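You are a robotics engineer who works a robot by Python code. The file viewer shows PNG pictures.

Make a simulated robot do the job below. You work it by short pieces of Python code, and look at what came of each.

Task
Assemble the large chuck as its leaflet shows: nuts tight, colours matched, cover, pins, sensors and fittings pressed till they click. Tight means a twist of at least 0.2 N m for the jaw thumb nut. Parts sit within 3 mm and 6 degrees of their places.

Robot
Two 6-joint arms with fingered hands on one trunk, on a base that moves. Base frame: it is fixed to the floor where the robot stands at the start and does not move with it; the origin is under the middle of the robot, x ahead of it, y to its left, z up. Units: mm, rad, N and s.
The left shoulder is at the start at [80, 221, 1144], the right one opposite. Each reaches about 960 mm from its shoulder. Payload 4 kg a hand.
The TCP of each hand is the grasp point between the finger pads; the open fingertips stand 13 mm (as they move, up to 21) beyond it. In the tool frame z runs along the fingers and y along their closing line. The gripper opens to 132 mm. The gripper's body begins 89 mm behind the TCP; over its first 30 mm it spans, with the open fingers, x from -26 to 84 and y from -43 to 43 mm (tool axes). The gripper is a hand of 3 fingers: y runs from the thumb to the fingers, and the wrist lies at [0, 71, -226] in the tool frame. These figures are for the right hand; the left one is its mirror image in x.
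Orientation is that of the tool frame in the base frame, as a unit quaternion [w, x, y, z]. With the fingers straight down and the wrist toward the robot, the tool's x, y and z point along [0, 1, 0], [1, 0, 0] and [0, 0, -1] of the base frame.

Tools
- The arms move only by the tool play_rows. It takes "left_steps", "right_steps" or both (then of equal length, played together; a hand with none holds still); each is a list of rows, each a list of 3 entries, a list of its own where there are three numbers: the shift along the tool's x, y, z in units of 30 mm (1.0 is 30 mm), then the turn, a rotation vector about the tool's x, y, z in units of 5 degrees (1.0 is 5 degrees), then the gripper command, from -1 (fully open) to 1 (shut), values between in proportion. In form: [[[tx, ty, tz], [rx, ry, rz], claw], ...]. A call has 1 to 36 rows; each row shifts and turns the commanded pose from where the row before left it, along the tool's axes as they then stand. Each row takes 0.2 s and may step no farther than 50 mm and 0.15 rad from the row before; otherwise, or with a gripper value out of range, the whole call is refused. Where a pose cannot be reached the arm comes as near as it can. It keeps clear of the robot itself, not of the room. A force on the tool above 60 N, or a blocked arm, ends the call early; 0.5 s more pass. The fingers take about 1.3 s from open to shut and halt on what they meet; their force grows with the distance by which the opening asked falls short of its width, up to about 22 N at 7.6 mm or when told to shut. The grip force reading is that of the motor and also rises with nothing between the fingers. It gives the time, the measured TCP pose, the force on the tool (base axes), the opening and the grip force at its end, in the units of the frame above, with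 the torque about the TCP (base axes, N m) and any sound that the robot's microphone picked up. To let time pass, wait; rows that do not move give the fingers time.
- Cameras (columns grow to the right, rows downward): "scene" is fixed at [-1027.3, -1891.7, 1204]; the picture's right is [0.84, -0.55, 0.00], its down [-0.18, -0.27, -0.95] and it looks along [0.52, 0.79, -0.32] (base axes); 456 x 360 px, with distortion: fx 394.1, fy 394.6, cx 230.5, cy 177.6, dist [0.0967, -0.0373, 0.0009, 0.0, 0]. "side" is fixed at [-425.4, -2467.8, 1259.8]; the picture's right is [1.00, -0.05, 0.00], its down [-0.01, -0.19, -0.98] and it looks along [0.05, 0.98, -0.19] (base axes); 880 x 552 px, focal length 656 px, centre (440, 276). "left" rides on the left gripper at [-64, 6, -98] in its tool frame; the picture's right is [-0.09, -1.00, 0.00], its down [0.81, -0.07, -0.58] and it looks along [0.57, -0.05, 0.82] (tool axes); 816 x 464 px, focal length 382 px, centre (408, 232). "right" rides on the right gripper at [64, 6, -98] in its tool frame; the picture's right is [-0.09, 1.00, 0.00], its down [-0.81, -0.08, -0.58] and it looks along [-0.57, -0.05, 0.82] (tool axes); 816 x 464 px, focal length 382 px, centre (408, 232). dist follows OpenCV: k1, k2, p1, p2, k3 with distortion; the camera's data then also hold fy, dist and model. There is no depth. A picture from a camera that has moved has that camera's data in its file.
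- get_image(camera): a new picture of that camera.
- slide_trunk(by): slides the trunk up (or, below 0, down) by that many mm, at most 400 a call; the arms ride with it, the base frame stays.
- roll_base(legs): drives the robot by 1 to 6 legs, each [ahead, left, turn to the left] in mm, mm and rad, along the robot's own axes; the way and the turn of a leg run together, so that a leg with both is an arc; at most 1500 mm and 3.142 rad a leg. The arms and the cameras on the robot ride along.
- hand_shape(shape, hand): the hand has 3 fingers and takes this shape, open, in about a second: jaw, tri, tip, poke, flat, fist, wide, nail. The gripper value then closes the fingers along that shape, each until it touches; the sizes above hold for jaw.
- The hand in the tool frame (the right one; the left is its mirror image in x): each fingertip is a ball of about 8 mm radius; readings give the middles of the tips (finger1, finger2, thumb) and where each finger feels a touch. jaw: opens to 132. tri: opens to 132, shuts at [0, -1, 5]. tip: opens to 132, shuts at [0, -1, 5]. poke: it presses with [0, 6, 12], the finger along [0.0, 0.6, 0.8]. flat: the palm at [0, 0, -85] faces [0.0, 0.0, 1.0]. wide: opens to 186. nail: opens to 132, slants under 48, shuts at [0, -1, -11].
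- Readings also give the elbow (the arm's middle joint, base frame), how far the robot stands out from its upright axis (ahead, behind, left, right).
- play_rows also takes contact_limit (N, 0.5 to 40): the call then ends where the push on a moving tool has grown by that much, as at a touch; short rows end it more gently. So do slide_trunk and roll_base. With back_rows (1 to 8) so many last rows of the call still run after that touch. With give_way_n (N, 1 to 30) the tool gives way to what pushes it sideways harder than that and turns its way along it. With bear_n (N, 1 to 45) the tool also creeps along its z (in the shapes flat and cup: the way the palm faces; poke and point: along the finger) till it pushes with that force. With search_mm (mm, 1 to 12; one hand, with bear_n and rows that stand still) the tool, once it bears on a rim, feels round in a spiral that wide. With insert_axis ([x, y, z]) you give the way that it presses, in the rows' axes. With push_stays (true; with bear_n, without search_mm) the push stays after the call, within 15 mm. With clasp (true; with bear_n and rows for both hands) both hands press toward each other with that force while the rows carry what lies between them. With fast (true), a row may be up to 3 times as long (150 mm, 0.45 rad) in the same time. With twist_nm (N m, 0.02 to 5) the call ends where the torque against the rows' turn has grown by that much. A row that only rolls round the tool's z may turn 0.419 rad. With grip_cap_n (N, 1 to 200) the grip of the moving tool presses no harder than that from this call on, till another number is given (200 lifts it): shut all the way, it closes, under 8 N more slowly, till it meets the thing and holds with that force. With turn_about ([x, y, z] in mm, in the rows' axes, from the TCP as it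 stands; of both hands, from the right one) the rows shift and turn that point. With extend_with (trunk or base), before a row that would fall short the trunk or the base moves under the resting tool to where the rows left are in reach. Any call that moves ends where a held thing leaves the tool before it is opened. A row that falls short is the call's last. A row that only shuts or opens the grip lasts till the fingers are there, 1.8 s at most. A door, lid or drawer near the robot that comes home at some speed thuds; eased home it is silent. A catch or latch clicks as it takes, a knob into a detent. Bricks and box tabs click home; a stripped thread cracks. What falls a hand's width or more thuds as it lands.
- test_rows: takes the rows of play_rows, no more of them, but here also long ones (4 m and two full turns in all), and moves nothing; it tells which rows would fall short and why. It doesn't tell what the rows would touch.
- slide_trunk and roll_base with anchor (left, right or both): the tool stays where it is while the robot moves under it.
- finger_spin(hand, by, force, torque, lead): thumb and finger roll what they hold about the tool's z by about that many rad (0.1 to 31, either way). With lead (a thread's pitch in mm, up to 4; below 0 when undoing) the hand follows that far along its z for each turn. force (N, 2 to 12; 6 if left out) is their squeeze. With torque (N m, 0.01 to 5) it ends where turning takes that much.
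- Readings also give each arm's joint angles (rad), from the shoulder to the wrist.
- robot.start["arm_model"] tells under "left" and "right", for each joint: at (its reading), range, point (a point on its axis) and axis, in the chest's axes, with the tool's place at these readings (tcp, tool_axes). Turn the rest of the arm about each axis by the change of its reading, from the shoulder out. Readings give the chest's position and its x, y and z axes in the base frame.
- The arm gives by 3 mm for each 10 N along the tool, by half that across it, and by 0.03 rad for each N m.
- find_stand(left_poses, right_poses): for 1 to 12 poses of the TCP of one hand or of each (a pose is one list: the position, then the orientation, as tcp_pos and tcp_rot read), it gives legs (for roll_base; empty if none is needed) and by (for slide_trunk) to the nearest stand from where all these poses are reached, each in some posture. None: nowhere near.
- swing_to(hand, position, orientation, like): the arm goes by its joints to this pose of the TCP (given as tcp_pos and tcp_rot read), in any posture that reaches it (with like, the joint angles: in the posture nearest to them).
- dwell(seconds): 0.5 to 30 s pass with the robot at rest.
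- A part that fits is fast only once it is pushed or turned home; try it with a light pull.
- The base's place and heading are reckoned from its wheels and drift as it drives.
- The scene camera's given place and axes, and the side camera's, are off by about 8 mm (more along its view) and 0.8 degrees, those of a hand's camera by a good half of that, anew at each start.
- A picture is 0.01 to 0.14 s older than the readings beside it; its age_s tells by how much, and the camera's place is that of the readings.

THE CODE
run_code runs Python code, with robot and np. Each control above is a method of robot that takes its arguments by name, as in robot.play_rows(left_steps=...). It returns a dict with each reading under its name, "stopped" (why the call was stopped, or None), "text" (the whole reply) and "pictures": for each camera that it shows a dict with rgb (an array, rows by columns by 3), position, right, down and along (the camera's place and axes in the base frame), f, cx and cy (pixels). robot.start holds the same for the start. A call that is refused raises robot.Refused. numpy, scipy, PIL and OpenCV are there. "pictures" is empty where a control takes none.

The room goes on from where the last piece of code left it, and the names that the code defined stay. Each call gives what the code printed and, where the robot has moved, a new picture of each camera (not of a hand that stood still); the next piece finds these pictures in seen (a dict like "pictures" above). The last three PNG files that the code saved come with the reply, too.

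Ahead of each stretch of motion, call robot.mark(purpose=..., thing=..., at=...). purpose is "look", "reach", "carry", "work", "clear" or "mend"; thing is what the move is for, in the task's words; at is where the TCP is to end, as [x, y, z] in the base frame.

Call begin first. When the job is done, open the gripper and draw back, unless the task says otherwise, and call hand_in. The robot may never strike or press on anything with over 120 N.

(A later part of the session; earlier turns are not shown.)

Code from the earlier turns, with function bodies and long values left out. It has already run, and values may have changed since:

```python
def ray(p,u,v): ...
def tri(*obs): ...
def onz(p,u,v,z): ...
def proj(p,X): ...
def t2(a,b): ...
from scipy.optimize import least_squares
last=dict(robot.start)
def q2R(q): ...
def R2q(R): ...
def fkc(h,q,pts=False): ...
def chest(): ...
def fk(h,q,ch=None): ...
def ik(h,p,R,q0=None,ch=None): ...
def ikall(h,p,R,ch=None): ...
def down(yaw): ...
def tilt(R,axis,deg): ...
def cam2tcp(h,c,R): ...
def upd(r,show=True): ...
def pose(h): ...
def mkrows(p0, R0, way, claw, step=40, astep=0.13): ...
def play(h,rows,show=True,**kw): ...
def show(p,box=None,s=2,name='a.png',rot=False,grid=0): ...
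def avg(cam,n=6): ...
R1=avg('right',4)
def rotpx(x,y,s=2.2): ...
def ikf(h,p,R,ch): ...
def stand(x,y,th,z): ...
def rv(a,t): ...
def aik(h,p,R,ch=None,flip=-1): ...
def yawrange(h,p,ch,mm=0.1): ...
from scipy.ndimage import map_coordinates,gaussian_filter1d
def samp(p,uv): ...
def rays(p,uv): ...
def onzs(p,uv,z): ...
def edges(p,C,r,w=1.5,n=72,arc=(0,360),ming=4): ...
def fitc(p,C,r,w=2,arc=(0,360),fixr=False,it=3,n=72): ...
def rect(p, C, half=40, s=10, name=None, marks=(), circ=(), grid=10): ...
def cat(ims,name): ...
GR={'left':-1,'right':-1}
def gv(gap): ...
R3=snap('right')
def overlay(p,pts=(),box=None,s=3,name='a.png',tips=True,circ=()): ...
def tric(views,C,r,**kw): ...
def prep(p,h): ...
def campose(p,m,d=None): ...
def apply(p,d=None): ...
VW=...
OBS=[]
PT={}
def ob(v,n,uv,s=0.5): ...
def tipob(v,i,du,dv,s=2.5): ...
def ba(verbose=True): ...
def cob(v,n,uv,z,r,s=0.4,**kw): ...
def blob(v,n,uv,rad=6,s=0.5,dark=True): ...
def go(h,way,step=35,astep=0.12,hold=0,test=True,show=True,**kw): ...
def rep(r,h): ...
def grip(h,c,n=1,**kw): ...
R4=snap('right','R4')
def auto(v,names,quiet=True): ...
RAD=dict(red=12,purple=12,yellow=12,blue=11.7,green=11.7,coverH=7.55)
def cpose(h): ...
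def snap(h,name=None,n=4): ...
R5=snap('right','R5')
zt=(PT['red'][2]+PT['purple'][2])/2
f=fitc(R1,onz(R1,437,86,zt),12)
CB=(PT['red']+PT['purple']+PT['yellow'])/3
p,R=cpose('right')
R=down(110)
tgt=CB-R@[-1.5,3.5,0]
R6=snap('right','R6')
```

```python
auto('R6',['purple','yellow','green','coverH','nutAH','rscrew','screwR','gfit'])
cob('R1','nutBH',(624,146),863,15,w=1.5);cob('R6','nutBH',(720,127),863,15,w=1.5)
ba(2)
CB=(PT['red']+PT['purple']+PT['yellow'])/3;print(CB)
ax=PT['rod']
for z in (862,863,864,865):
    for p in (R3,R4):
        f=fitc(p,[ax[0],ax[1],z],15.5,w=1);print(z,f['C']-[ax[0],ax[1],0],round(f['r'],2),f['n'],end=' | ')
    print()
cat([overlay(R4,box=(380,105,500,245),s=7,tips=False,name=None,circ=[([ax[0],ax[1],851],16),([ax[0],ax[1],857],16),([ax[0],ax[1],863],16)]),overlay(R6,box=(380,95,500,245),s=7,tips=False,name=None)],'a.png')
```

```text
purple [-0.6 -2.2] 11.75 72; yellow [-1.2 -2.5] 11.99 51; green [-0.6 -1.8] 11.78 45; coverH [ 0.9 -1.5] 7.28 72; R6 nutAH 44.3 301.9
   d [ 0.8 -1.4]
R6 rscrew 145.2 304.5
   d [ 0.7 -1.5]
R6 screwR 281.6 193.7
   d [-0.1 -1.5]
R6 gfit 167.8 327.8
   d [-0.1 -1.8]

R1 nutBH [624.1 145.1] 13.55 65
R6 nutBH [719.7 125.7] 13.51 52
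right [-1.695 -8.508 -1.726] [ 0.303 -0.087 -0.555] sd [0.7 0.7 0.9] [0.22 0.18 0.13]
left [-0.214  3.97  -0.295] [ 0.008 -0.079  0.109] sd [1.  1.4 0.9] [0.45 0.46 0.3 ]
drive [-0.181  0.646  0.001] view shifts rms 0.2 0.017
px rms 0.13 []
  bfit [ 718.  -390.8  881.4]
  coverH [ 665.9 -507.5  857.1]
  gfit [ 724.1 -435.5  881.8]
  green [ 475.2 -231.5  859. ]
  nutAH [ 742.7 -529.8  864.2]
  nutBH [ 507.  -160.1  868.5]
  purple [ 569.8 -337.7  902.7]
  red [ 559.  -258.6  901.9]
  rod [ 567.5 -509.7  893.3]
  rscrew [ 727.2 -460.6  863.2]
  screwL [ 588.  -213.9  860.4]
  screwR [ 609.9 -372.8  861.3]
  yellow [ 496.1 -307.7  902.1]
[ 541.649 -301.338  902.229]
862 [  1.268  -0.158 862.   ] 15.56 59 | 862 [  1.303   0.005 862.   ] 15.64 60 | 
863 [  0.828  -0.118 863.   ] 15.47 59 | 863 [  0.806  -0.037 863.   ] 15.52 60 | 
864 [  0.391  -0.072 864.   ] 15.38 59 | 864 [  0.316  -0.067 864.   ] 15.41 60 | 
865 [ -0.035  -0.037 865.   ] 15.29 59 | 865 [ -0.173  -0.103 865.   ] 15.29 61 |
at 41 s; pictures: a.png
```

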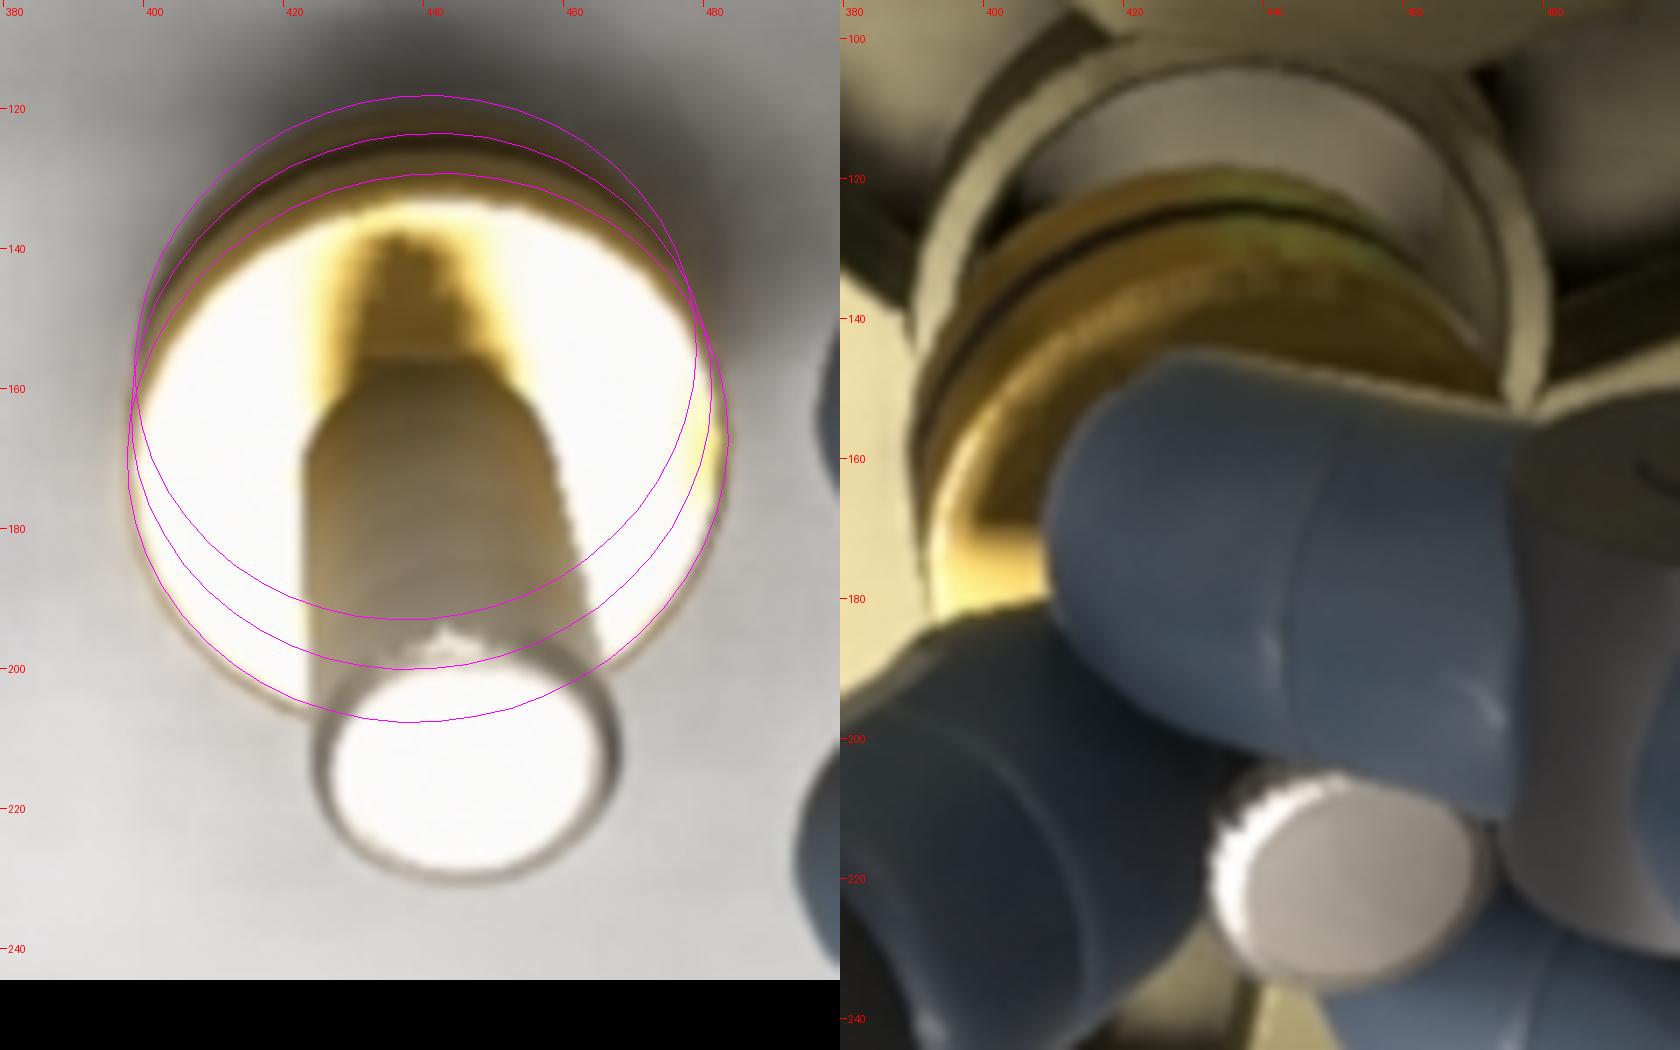

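```python
def circ3(C,n,r,k=360):
    n=n/np.linalg.norm(n);e1=np.cross(n,[0,1,0]);e1/=np.linalg.norm(e1);e2=np.cross(n,e1);a=np.linspace(0,2*np.pi,k)
    return C+r*(np.outer(np.cos(a),e1)+np.outer(np.sin(a),e2))
def d2curve(P,cv):
    P=np.array(P,float);a=cv[:-1];b=cv[1:];ab=b-a
    t=np.clip(((P[:,None]-a)*ab).sum(-1)/(ab*ab).sum(-1),0,1);return np.linalg.norm(P[:,None]-a-t[...,None]*ab,axis=-1).min(1)
def darkline(p,us,v0,v1):
    out=[]
    for u in us:
        vs=np.arange(v0(u)-4,v0(u)+4,0.1);g=samp(p,np.c_[0*vs+u,vs]).sum(-1);out.append((u,vs[gaussian_filter1d(g,5).argmin()]))
    return np.array(out)
g4=darkline(R4,range(408,475,4),lambda u:125+0.011*(u-442)**2,0);g6=darkline(R6,range(400,464,4),lambda u:124+0.012*(u-436)**2,0)
for nm,p,g,top,z in (('R4',R4,g4,(446,213.9),893.3),('R6',R6,g6,(453.3,220.3),R6['pt'][2]+0.8)):
    T=onz(p,*top,z)
    f=lambda x:d2curve(g,proj(p,circ3(T-34.8*np.array([x[0],x[1],np.sqrt(1-x[0]**2-x[1]**2)]),np.array([x[0],x[1],1]),16)))
    s=least_squares(f,[0.01,0.01]);print(nm,T,np.degrees(s.x),s.fun.round(1))
n=np.array([s.x[0],s.x[1],np.sqrt(1-s.x@s.x)]);p,R=cpose('right');print(p,R.T@n,R.T@(T-p),R.T@(T-42*n-p),T-42*n-CB)
```

```text
R4 [ 567.499 -509.659  893.3  ] [ 0.326 -0.031] [0.2 0.1 0.1 0.1 0.2 0.1 0.1 0.  0.2 0.1 0.  0.1 0.  0.  0.2 0.  0.2]
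R6 [ 542.877 -298.304  959.705] [2.503 9.356] [0.  0.  0.2 0.  0.1 0.1 0.  0.  0.2 0.1 0.  0.1 0.  0.  0.2 0. ]
[ 541.994 -304.563  958.905] [-0.094  0.138 -0.986] [-2.97   5.578 -0.811] [ 0.977 -0.22  40.599] [-0.607 -3.825 16.08 ]
at 41 s; pictures: none, as the robot has not moved
```

```python
def align(n,m=np.array([0,0,1.])):
    a=np.cross(n,m);s=np.linalg.norm(a);return rv(a/s,np.arctan2(s,n@m)) if s>1e-9 else np.eye(3)
off=R.T@(T-42*n-p);Rn=align(n)@R
def at(pt,R,off): return np.array(pt,float)-R@off
r=go('right',[(at(CB+[0,0,7],Rn,off),Rn,None,5)],astep=0.06,hold=2)
R7=snap('right','R7');auto('R7',['purple','yellow','green','coverH','nutAH','rscrew','screwR','gfit']);ba(0)
g7=darkline(R7,range(400,464,4),lambda u:124+0.012*(u-436)**2,0);print(np.abs(g7-g6).max())
print('piston bottom - bore',R7['position']+np.c_[R7['right'],R7['down'],R7['along']]@(np.c_[R6['right'],R6['down'],R6['along']].T@(T-42*n-R6['position']))-CB)
overlay(R7,[CB],box=(350,60,550,260),s=5,circ=[(CB,17)],tips=False)
```

```text
t=42.5 right [ 540.8 -307.5  950.8] yaw 110.5 z [0.039 0.162] F [-0.3, 0.2, -0.9] T [-0.02, -0.02, 0.02] gap 4.4 gf 16.3 stopped: None
   | right_touch: [[5.5, 3.6, -0.1], [-8.4, 9.1, 3.8], [0.4, -1.1, 3.1]]
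purple [-2.1  0.9] 11.85 72; yellow [-1.6  1.3] 12.11 49; R7 rscrew 102.7 329.4
   d [-1.2  0.1]
R7 screwR 250.3 201.7
   d [-1.7  0.6]
R7 gfit 133.8 353.1
   d [-2.1  0.6]

1.299999999999926
piston bottom - bore [-0.579  0.606  7.653]
at 43 s; pictures: scene, right, side, a.png
```

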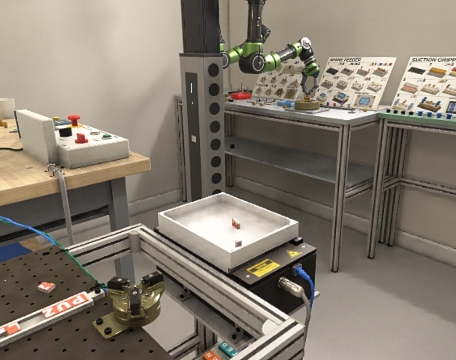

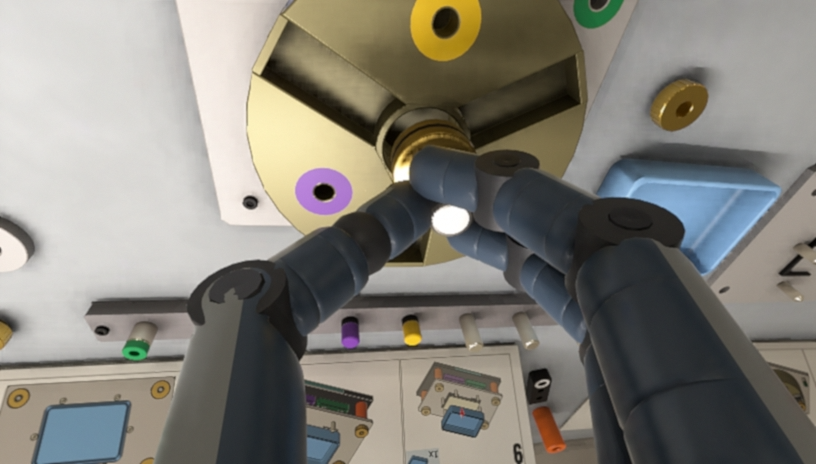

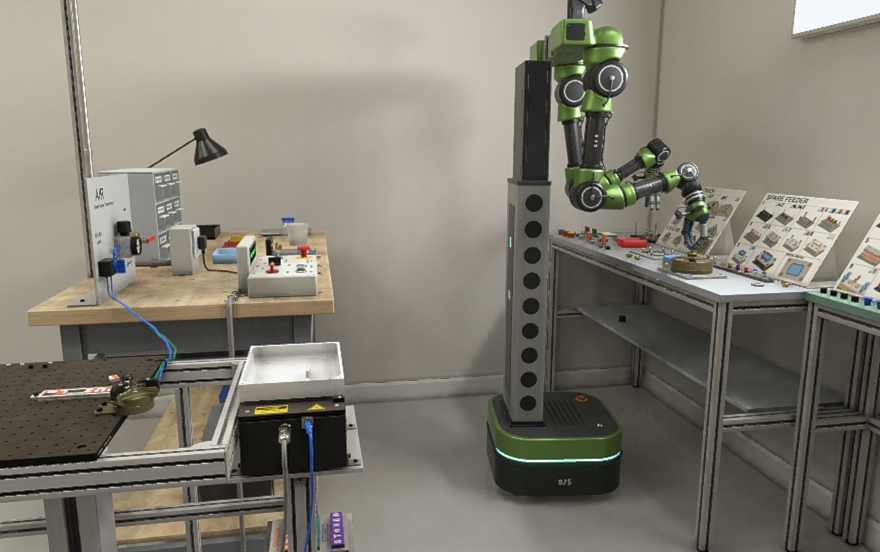

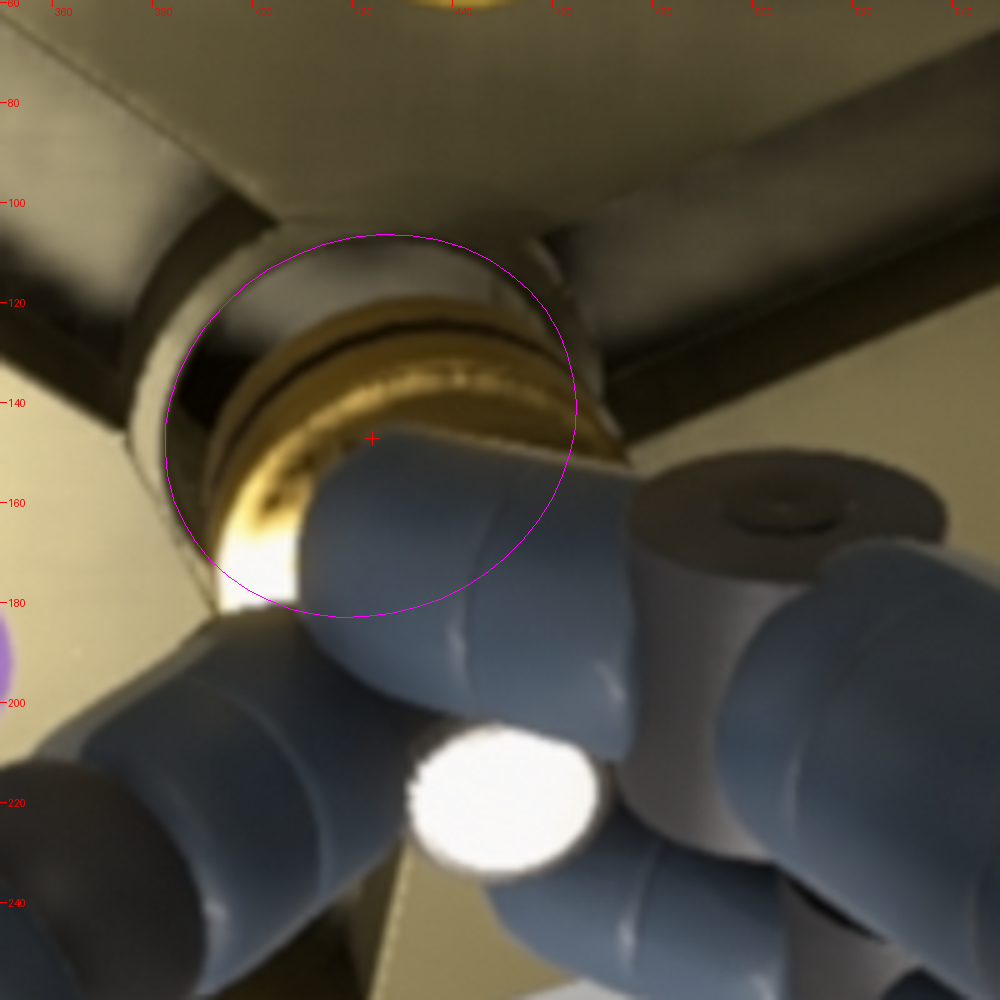

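```python
T=onz(R7,450.5,219.5,R7['pt'][2]+0.0)
f=lambda x:d2curve(g7,proj(R7,circ3(T-34.8*np.array([x[0],x[1],np.sqrt(1-x[0]**2-x[1]**2)]),np.array([x[0],x[1],1]),16)))
s=least_squares(f,[0.01,0.01]);n=np.array([s.x[0],s.x[1],np.sqrt(1-s.x@s.x)]);CB=(PT['red']+PT['purple']+PT['yellow'])/3
d=CB-(T-42*n);print(np.degrees(s.x),d)
p,R=cpose('right')
r=go('right',[(p+[d[0],d[1],d[2]+3],R,None,3),(p+[d[0],d[1],d[2]-32],R,None,4)],contact_limit=5)
print(last['right_fingertips'])
```

```text
[ 0.438 -2.177] [ 0.011 -1.83  -5.909]
t=45.0 right [ 541.5 -308.6  924.5] yaw 110.5 z [0.039 0.161] F [2.1, 0.8, -4.4] T [-0.04, 0.0, 0.01] gap 4.9 gf 16.1 stopped: stopped in row 10 (right hand): the force on the tool changed by as much as was asked; the commanded pose now lies on the row's line, as far along as the tool got
   | right_touch: [[4.6, 4.9, 0.9], [-7.6, 8.9, 4.3], [0.1, -1.2, 2.8]]
[[11.8, 2.6, 2.9], [-12.6, 12.3, 3.9], [0.1, -8.0, 2.8]]
at 45 s; pictures: scene, right, side
```

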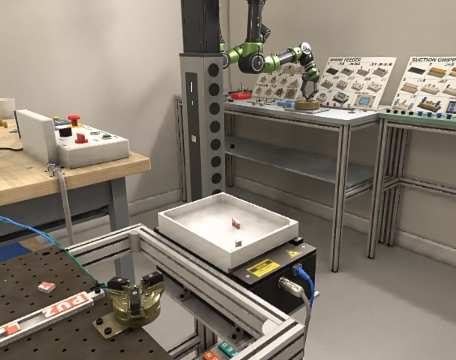

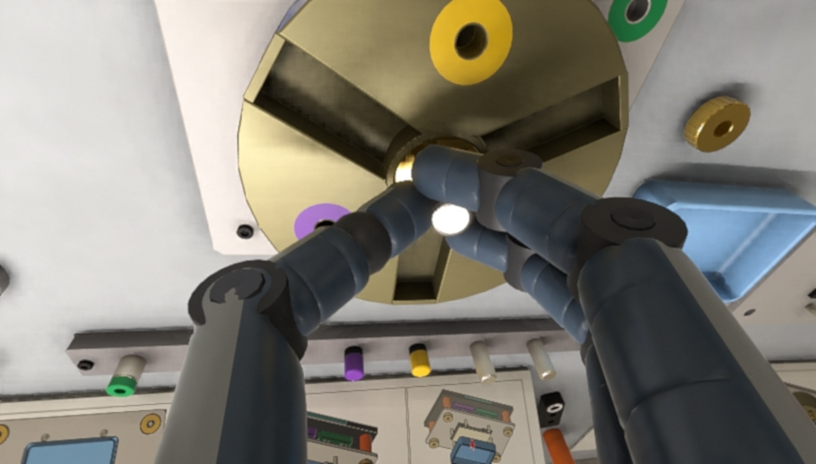

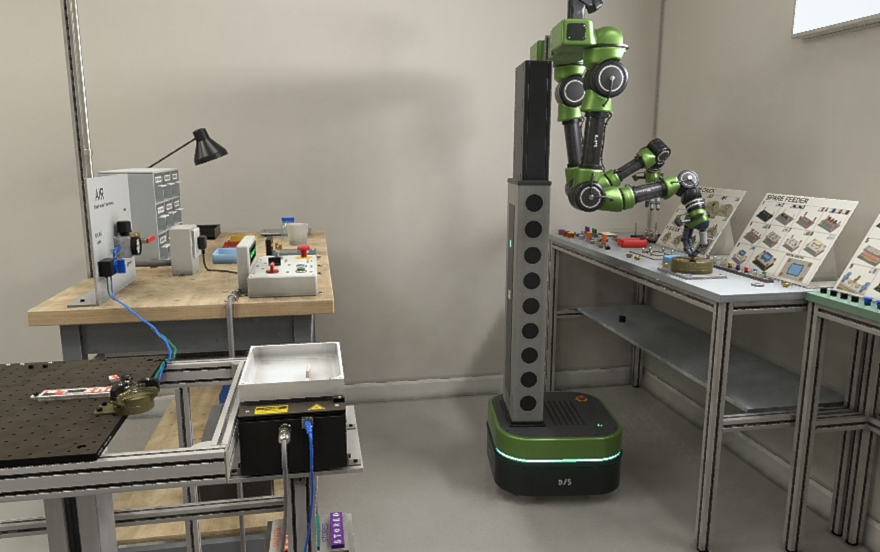

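```python
p,R=cpose('right')
r=go('right',[(p+[0,0,-12],R,None,2)],contact_limit=10)
print(last['right_fingertips'])
```

```text
t=46.5 right [ 541.4 -308.8  915.4] yaw 110.5 z [0.04  0.162] F [0.6, 0.9, 4.6] T [0.0, 0.01, 0.01] gap 5.0 gf 16.3 stopped: None
   | right_touch: [[11.2, 3.1, 6.1], [-8.0, 9.4, 3.7], [-0.5, -1.1, 2.8]]
[[11.8, 2.6, 2.9], [-12.6, 12.3, 3.9], [0.1, -8.0, 2.8]]
at 46 s; pictures: scene, right, side
```

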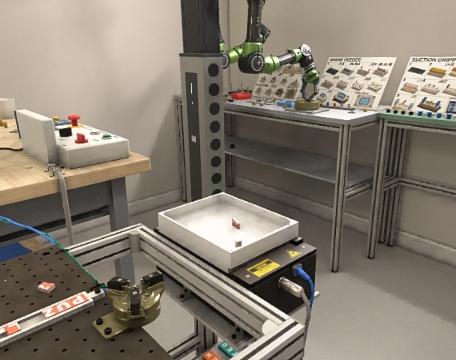

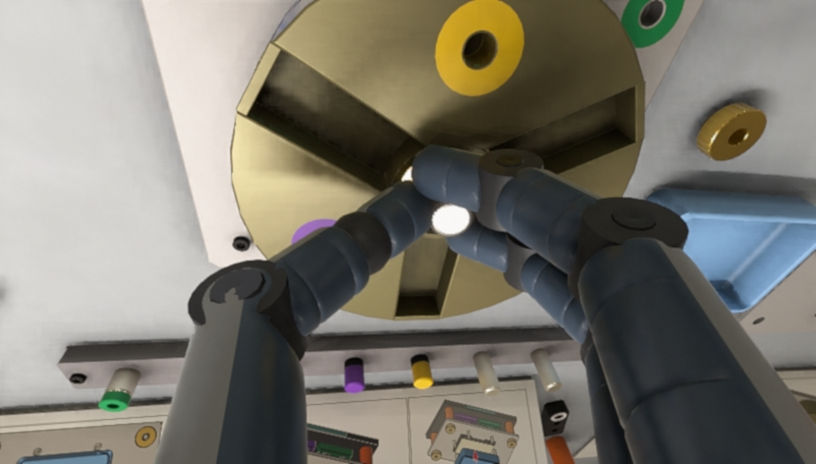

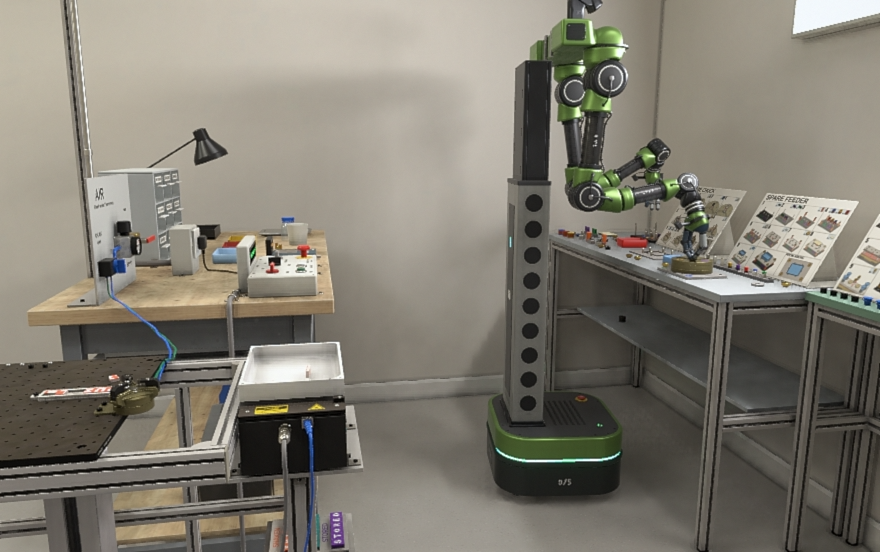

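```python
p,R=cpose('right')
robot.mark(purpose='work',thing='piston',at=[535,-280,927])
r=play('right',[[[0,0,-0.05],[0,0,0],gv(30)],[[0,0,0],[0,0,0],gv(30)],[[0,0,0],[0,0,0],gv(30)]]);GR['right']=gv(30);print(last['right_fingertips'])
R8=snap('right','R8');auto('R8',['yellow','green','rscrew','screwR','gfit']);ba(0)
CB=(PT['red']+PT['purple']+PT['yellow'])/3
o,d=ray(R8,450,219)
overlay(R8,[[CB[0],CB[1],z] for z in (911,913,915,917)],box=(350,100,550,290),s=5,circ=[(CB,17)],tips=False)
```

```text
t=47.6 right [ 539.7 -307.3  917.9] yaw 110.5 z [0.042 0.158] F [-1.5, 2.2, 8.8] T [-0.15, 0.0, -0.02] gap 35.3 gf 0.1 stopped: None
   | right_touch: [-, -, [5.4, -23.1, 12.0]]
[[11.8, 22.5, 4.5], [-12.4, 26.4, 5.0], [0.3, -21.9, 1.9]]
yellow [1.  1.2] 11.87 72; green [-0.   1.7] 11.7 37; R8 rscrew 80.1 374.4
   d [ 0.6 -0.1]
R8 screwR 241.1 241.6
   d [1.  0.3]
R8 gfit 113.7 402.7
   d [0.5 0.2]
at 48 s; pictures: scene, right, side, a.png
```

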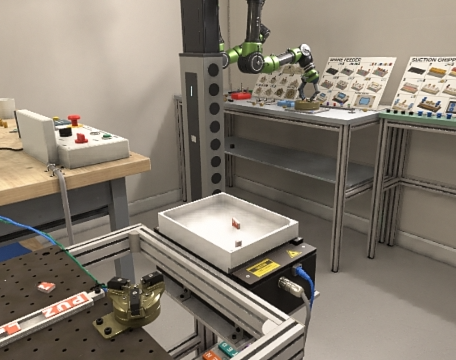

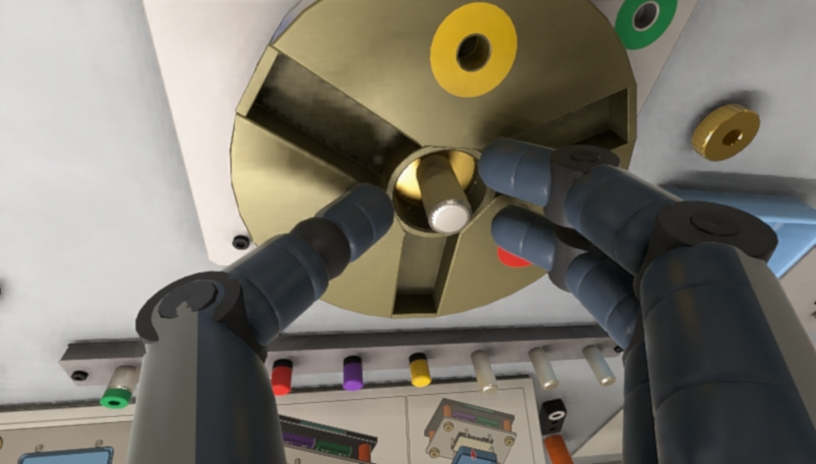

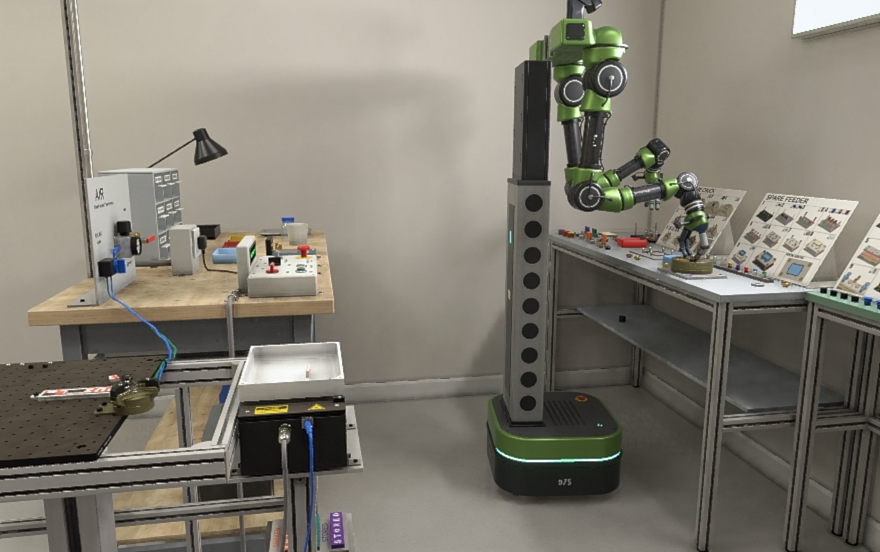

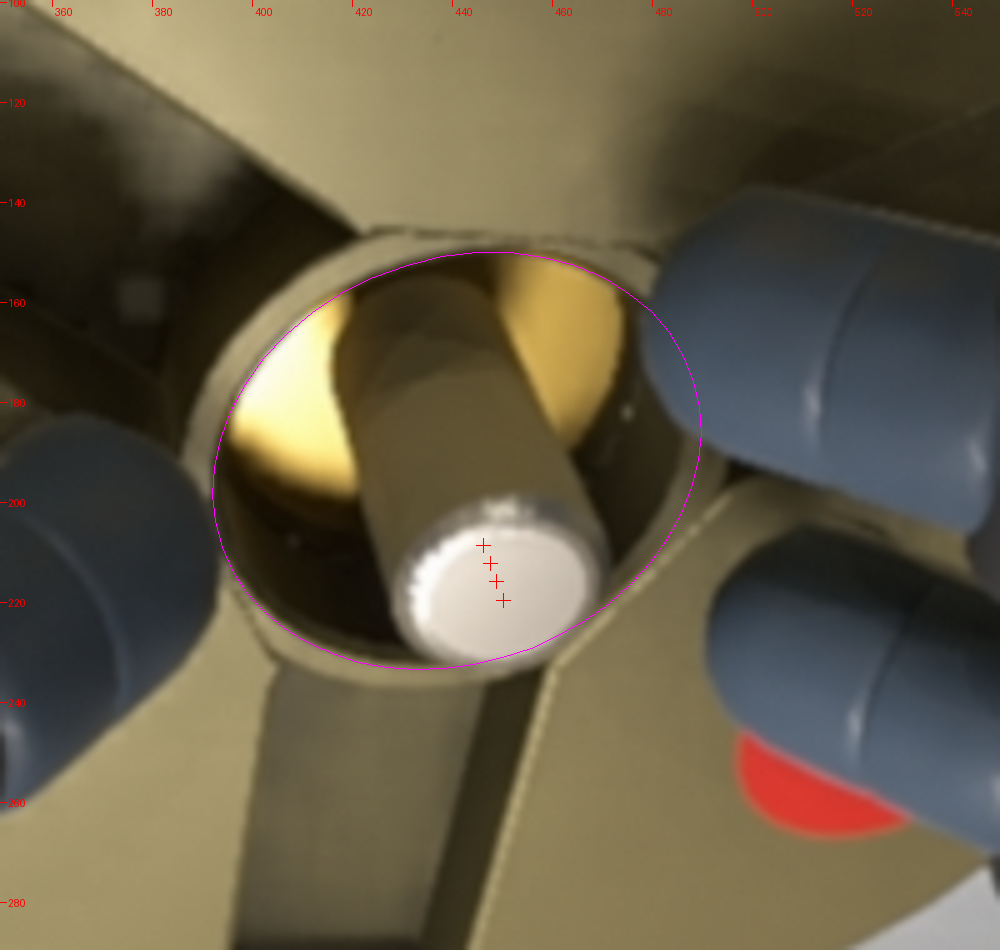

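```python
p,R=cpose('right');Rn=down(110);th=np.array([0.3,-24,12.5])
top=np.array([CB[0],CB[1],916.5])
r=go('right',[(p+[0,0,20],None,None,10),(at(top+[0,0,5],Rn,th),Rn,None,12)],astep=0.09);print(last['right_fingertips'])
p,R=cpose('right')
r=go('right',[(p+[0,0,-15],R,None,2)],contact_limit=12,hold=0);print(last['right_fingertips'])
```

```text
t=49.2 right [ 535.3 -281.4  931.7] yaw 110.1 z [0.005 0.005] F [-0.3, 0.2, 1.1] T [-0.04, 0.01, 0.0] gap 30.6 gf 0.0 stopped: None
   | right_touch: [-, -, [1.5, -26.3, 15.0]]
[[11.8, 22.5, 4.5], [-12.0, 22.4, 4.3], [-0.6, -23.6, 3.7]]
t=50.9 right [ 535.8 -281.2  929.2] yaw 109.8 z [ 0.009 -0.006] F [0.4, -1.5, 5.4] T [-0.13, -0.04, -0.04] gap 29.9 gf 0.2 stopped: stopped in row 6 (right hand): the force on the tool changed by as much as was asked; the commanded pose now lies on the row's line, as far along as the tool got
   | right_touch: [-, -, [0.3, -23.9, 12.7]]
[[11.8, 22.5, 4.5], [-12.0, 22.4, 4.3], [-0.6, -23.6, 3.7]]
at 51 s; pictures: scene, right, side
```

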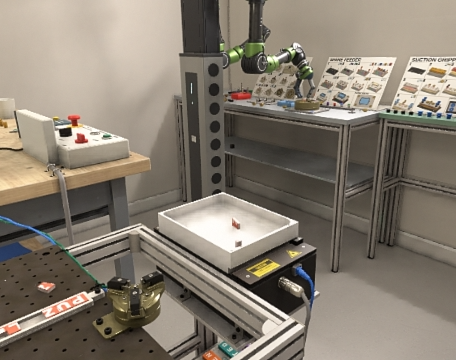

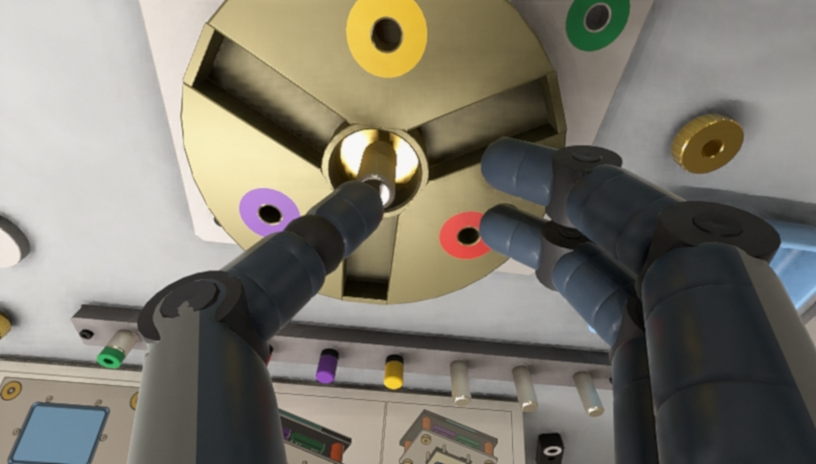

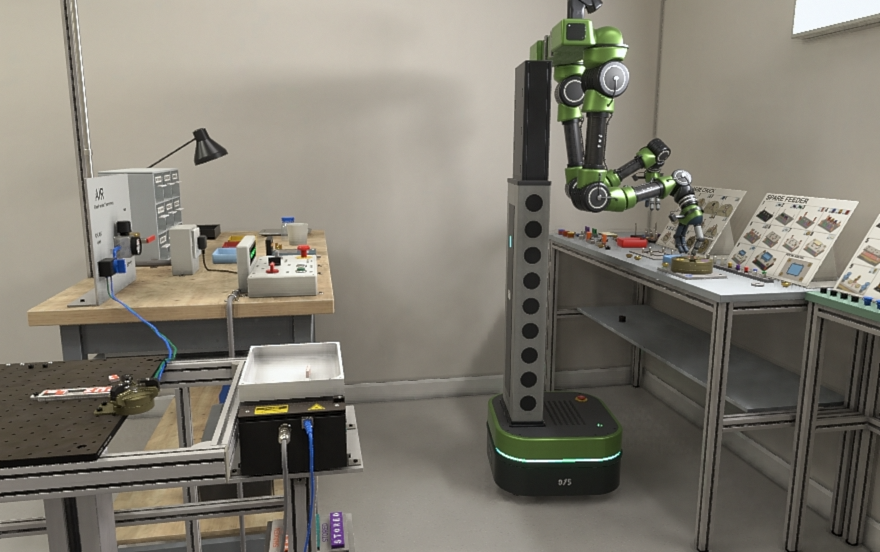

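```python
def go2(wl,wr,step=35,astep=0.12,hold=1,**kw):
    rl=mkrows(*cpose('left'),wl,GR['left'],step,astep);rr=mkrows(*cpose('right'),wr,GR['right'],step,astep)
    n=max(len(rl),len(rr))+hold
    for rows in (rl,rr): rows+=[[[0,0,0],[0,0,0],rows[-1][2]]]*(n-len(rows))
    t=robot.test_rows(left_steps=rl,right_steps=rr)['text']
    if 'fall short' in t: print(t);raise RuntimeError('short')
    r=robot.play_rows(left_steps=rl,right_steps=rr,**kw);upd(r,False);GR['left']=rl[-1][2];GR['right']=rr[-1][2]
    rep(r,'left');rep(r,'right');return r
R9=snap('right','R9');auto('R9',['yellow','green','red','purple','rscrew','gfit'])
p,R=cpose('right');cv=PT['coverH']
print(aik('left',[395,610,1020],down(285)),aik('right',cv+[0,0,60],down(100)))
robot.mark(purpose='reach',thing='spring (left hand) and cover (right hand)',at=[395,610,1020])
r=go2([([395,610,1020],down(285))],[(p+[0,0,25],None,None,15),(np.array([cv[0]-10,cv[1],935]),down(100),-1)])
L5=snap('left','L5');R10=snap('right','R10')
show(L5,None,2.2,'a.png',True)
```

```text
yellow [ 2.  -1.3] 11.83 55; green [ 0.1 -0.3] 11.76 47; red [ 0.3 -1.6] 11.73 56; purple [ 1.3 -2.1] 11.69 51; R9 rscrew 87.1 332.9
   d [ 0.3 -1.8]
R9 gfit 107.7 360.8
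   d [-0.  -1.5]

(array([ 1.092,  0.211,  0.   ,  1.807, -0.451, -1.475, -2.484]), 0.5179843075297947) (array([ 0.318,  0.232,  0.   ,  1.475, -0.616, -1.372, -2.044]), 0.6347111515343484)
t=54.9 left [ 393.8  609.4 1020. ] yaw 285.2 z [ 0.    -0.001] F [-0.1, 0.2, -0.4] T [-0.01, 0.01, 0.05] gap 132.2 gf 0.0 stopped: None
t=54.9 right [ 655.5 -507.5  930.5] yaw 100.1 z [-0.01   0.016] F [0.3, 0.4, -0.8] T [-0.01, -0.01, 0.0] gap 132.1 gf 0.0 stopped: None
at 55 s; pictures: scene, right, left, side, a.png
```

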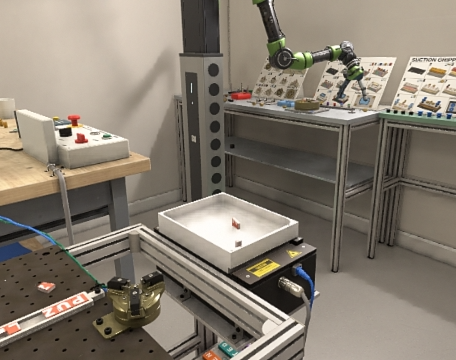

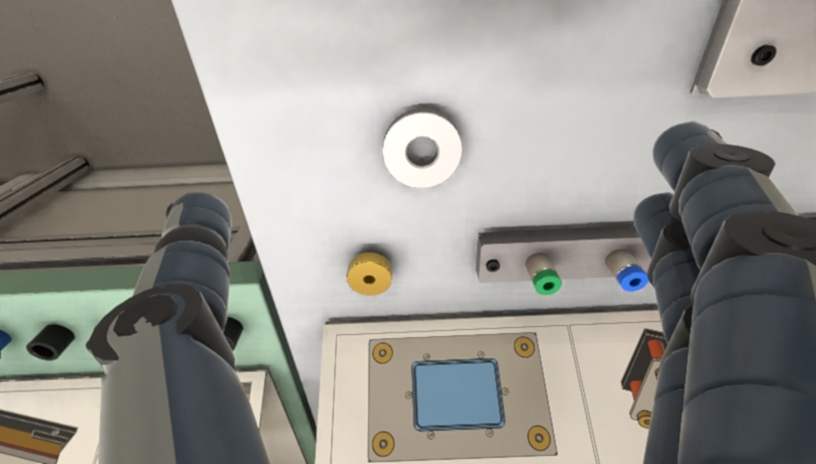

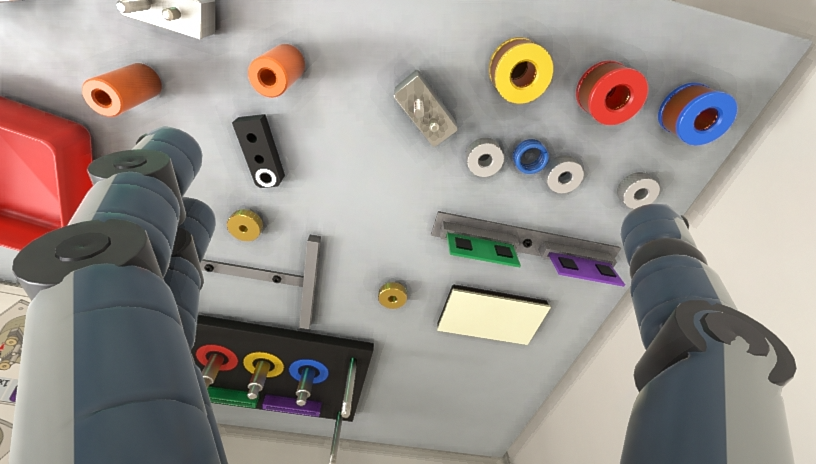

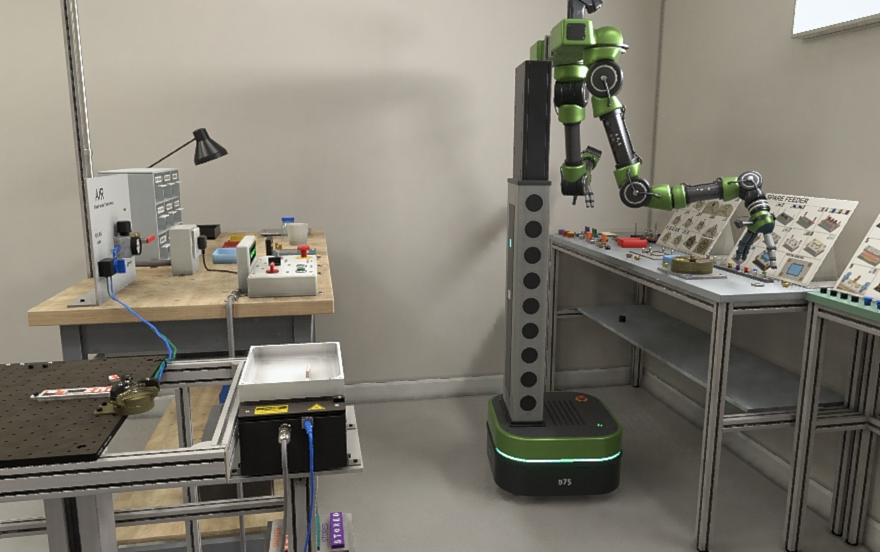

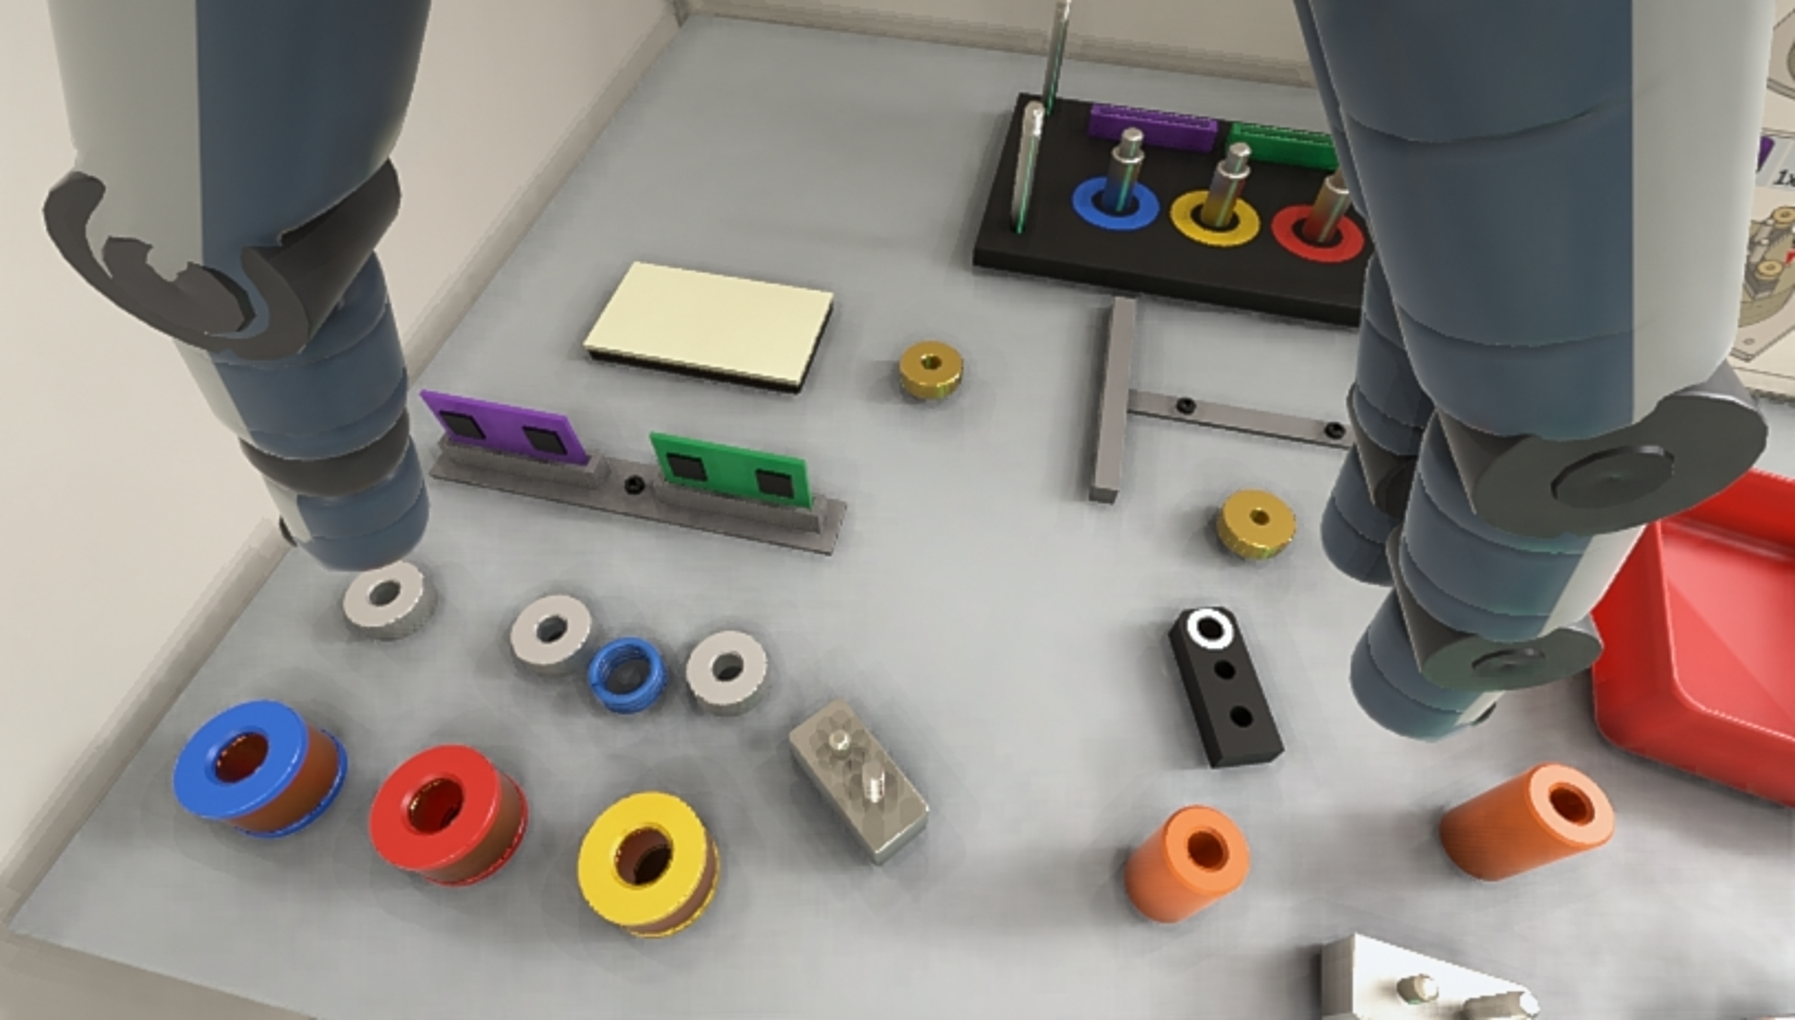

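```python
auto('R10',['coverH','nutAH','rscrew','gfit','bfit','screwR'])
cob('L3','tj2pin',rotpx(135,732),863,6.5,w=1.5);cob('L5','tj2pin',(266,178),863,6.5,w=1.5)
blob('L3','nutFH',rotpx(224,596),5);blob('L5','nutFH',(243,229),5)
blob('L3','hscrew',rotpx(212,496),6);blob('L5','hscrew',(276.5,279),6);blob('L4','hscrew',(801,104),8)
cob('L3','or1',rotpx(318,805),891,5,w=1.5);cob('L5','or1',(103,98),891,5,w=1.5)
blob('L3','plH',(345,264.5),6);blob('L4','plH',(412.5,133),8)
cob('L2','tj3pin',(158,48),863,6.5,w=1.5);
for v,uv in (('R1',(537,377)),('R6',(568,421)),('R8',(557,416))): ob(v,'tj3pin',uv,1.0)
ba(2)
rect(L5,[470,690,862],110,6,'a.png')
```

```text
coverH [-0.  -0.5] 7.65 64; R10 nutAH 368.7 279.1
   d [-0.2 -0.1]
R10 rscrew 492.5 264.9
   d [-0.1  0. ]
R10 gfit 548.0 285.7
   d [-0.  -0.1]
R10 bfit 634.4 281.9
   d [-0.2  0.1]
R10 screwR 766.8 56.1
   d [3.2 2.3]

L3 tj2pin [753.6 130. ] 7.65 71
L5 tj2pin [265.3 177.5] 7.57 72
L3 nutFH 712.9 191.9
L5 nutFH 242.7 228.0
L3 hscrew 719.0 237.5
L5 hscrew 276.5 278.7
L4 hscrew 801.5 104.5
L3 or1 [671.3  95.8] 4.45 70
L5 or1 [101.   98.1] 5.49 66
L3 plH 344.5 264.3
L4 plH 412.2 132.8
L2 tj3pin [158.2  48. ] 5.99 47
right [-2.002 -8.526 -1.575] [ 0.436 -0.053 -0.592] sd [0.6 0.5 0.8] [0.16 0.13 0.08]
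left [ 0.944  5.265 -0.67 ] [ 0.464  0.391 -0.169] sd [1.1 1.3 0.9] [0.47 0.4  0.17]
drive [ 0.709  1.018 -0.   ] view shifts rms 0.23 0.254
px rms 3.16 [('R10', 'screwR', array([-1.7, -2.1])), ('L3', 'hscrew', array([-39.6,  -0. ])), ('L5', 'hscrew', array([ 0.1, -6.5])), ('L4', 'hscrew', array([2. , 1.1])), ('L3', 'plH', array([2.2, 0.3]))]
  bfit [ 717.9 -390.7  880.8]
  coverH [ 665.7 -507.4  856.8]
  gfit [ 723.7 -435.5  881.5]
  green [ 475.4 -231.7  859.5]
  hscrew [622.1 548.  821.4]
  nutAH [ 742.5 -529.6  863.7]
  nutBH [ 507.  -160.8  869.1]
  nutFH [542.4 520.  866.5]
  or1 [455.5 440.1 895.3]
  plH [614.9 209.9 857.6]
  purple [ 569.7 -337.7  902.6]
  red [ 558.9 -258.9  902.2]
  rod [ 567.6 -509.6  892.9]
  rscrew [ 727.1 -460.5  862.6]
  screwL [ 587.7 -214.4  860.7]
  screwR [ 609.7 -372.7  861.3]
  tj2pin [491.5 529.5 865.4]
  tj3pin [790.4 -87.2 857.9]
  yellow [ 496.2 -307.7  902.6]
at 55 s; pictures: a.png
```

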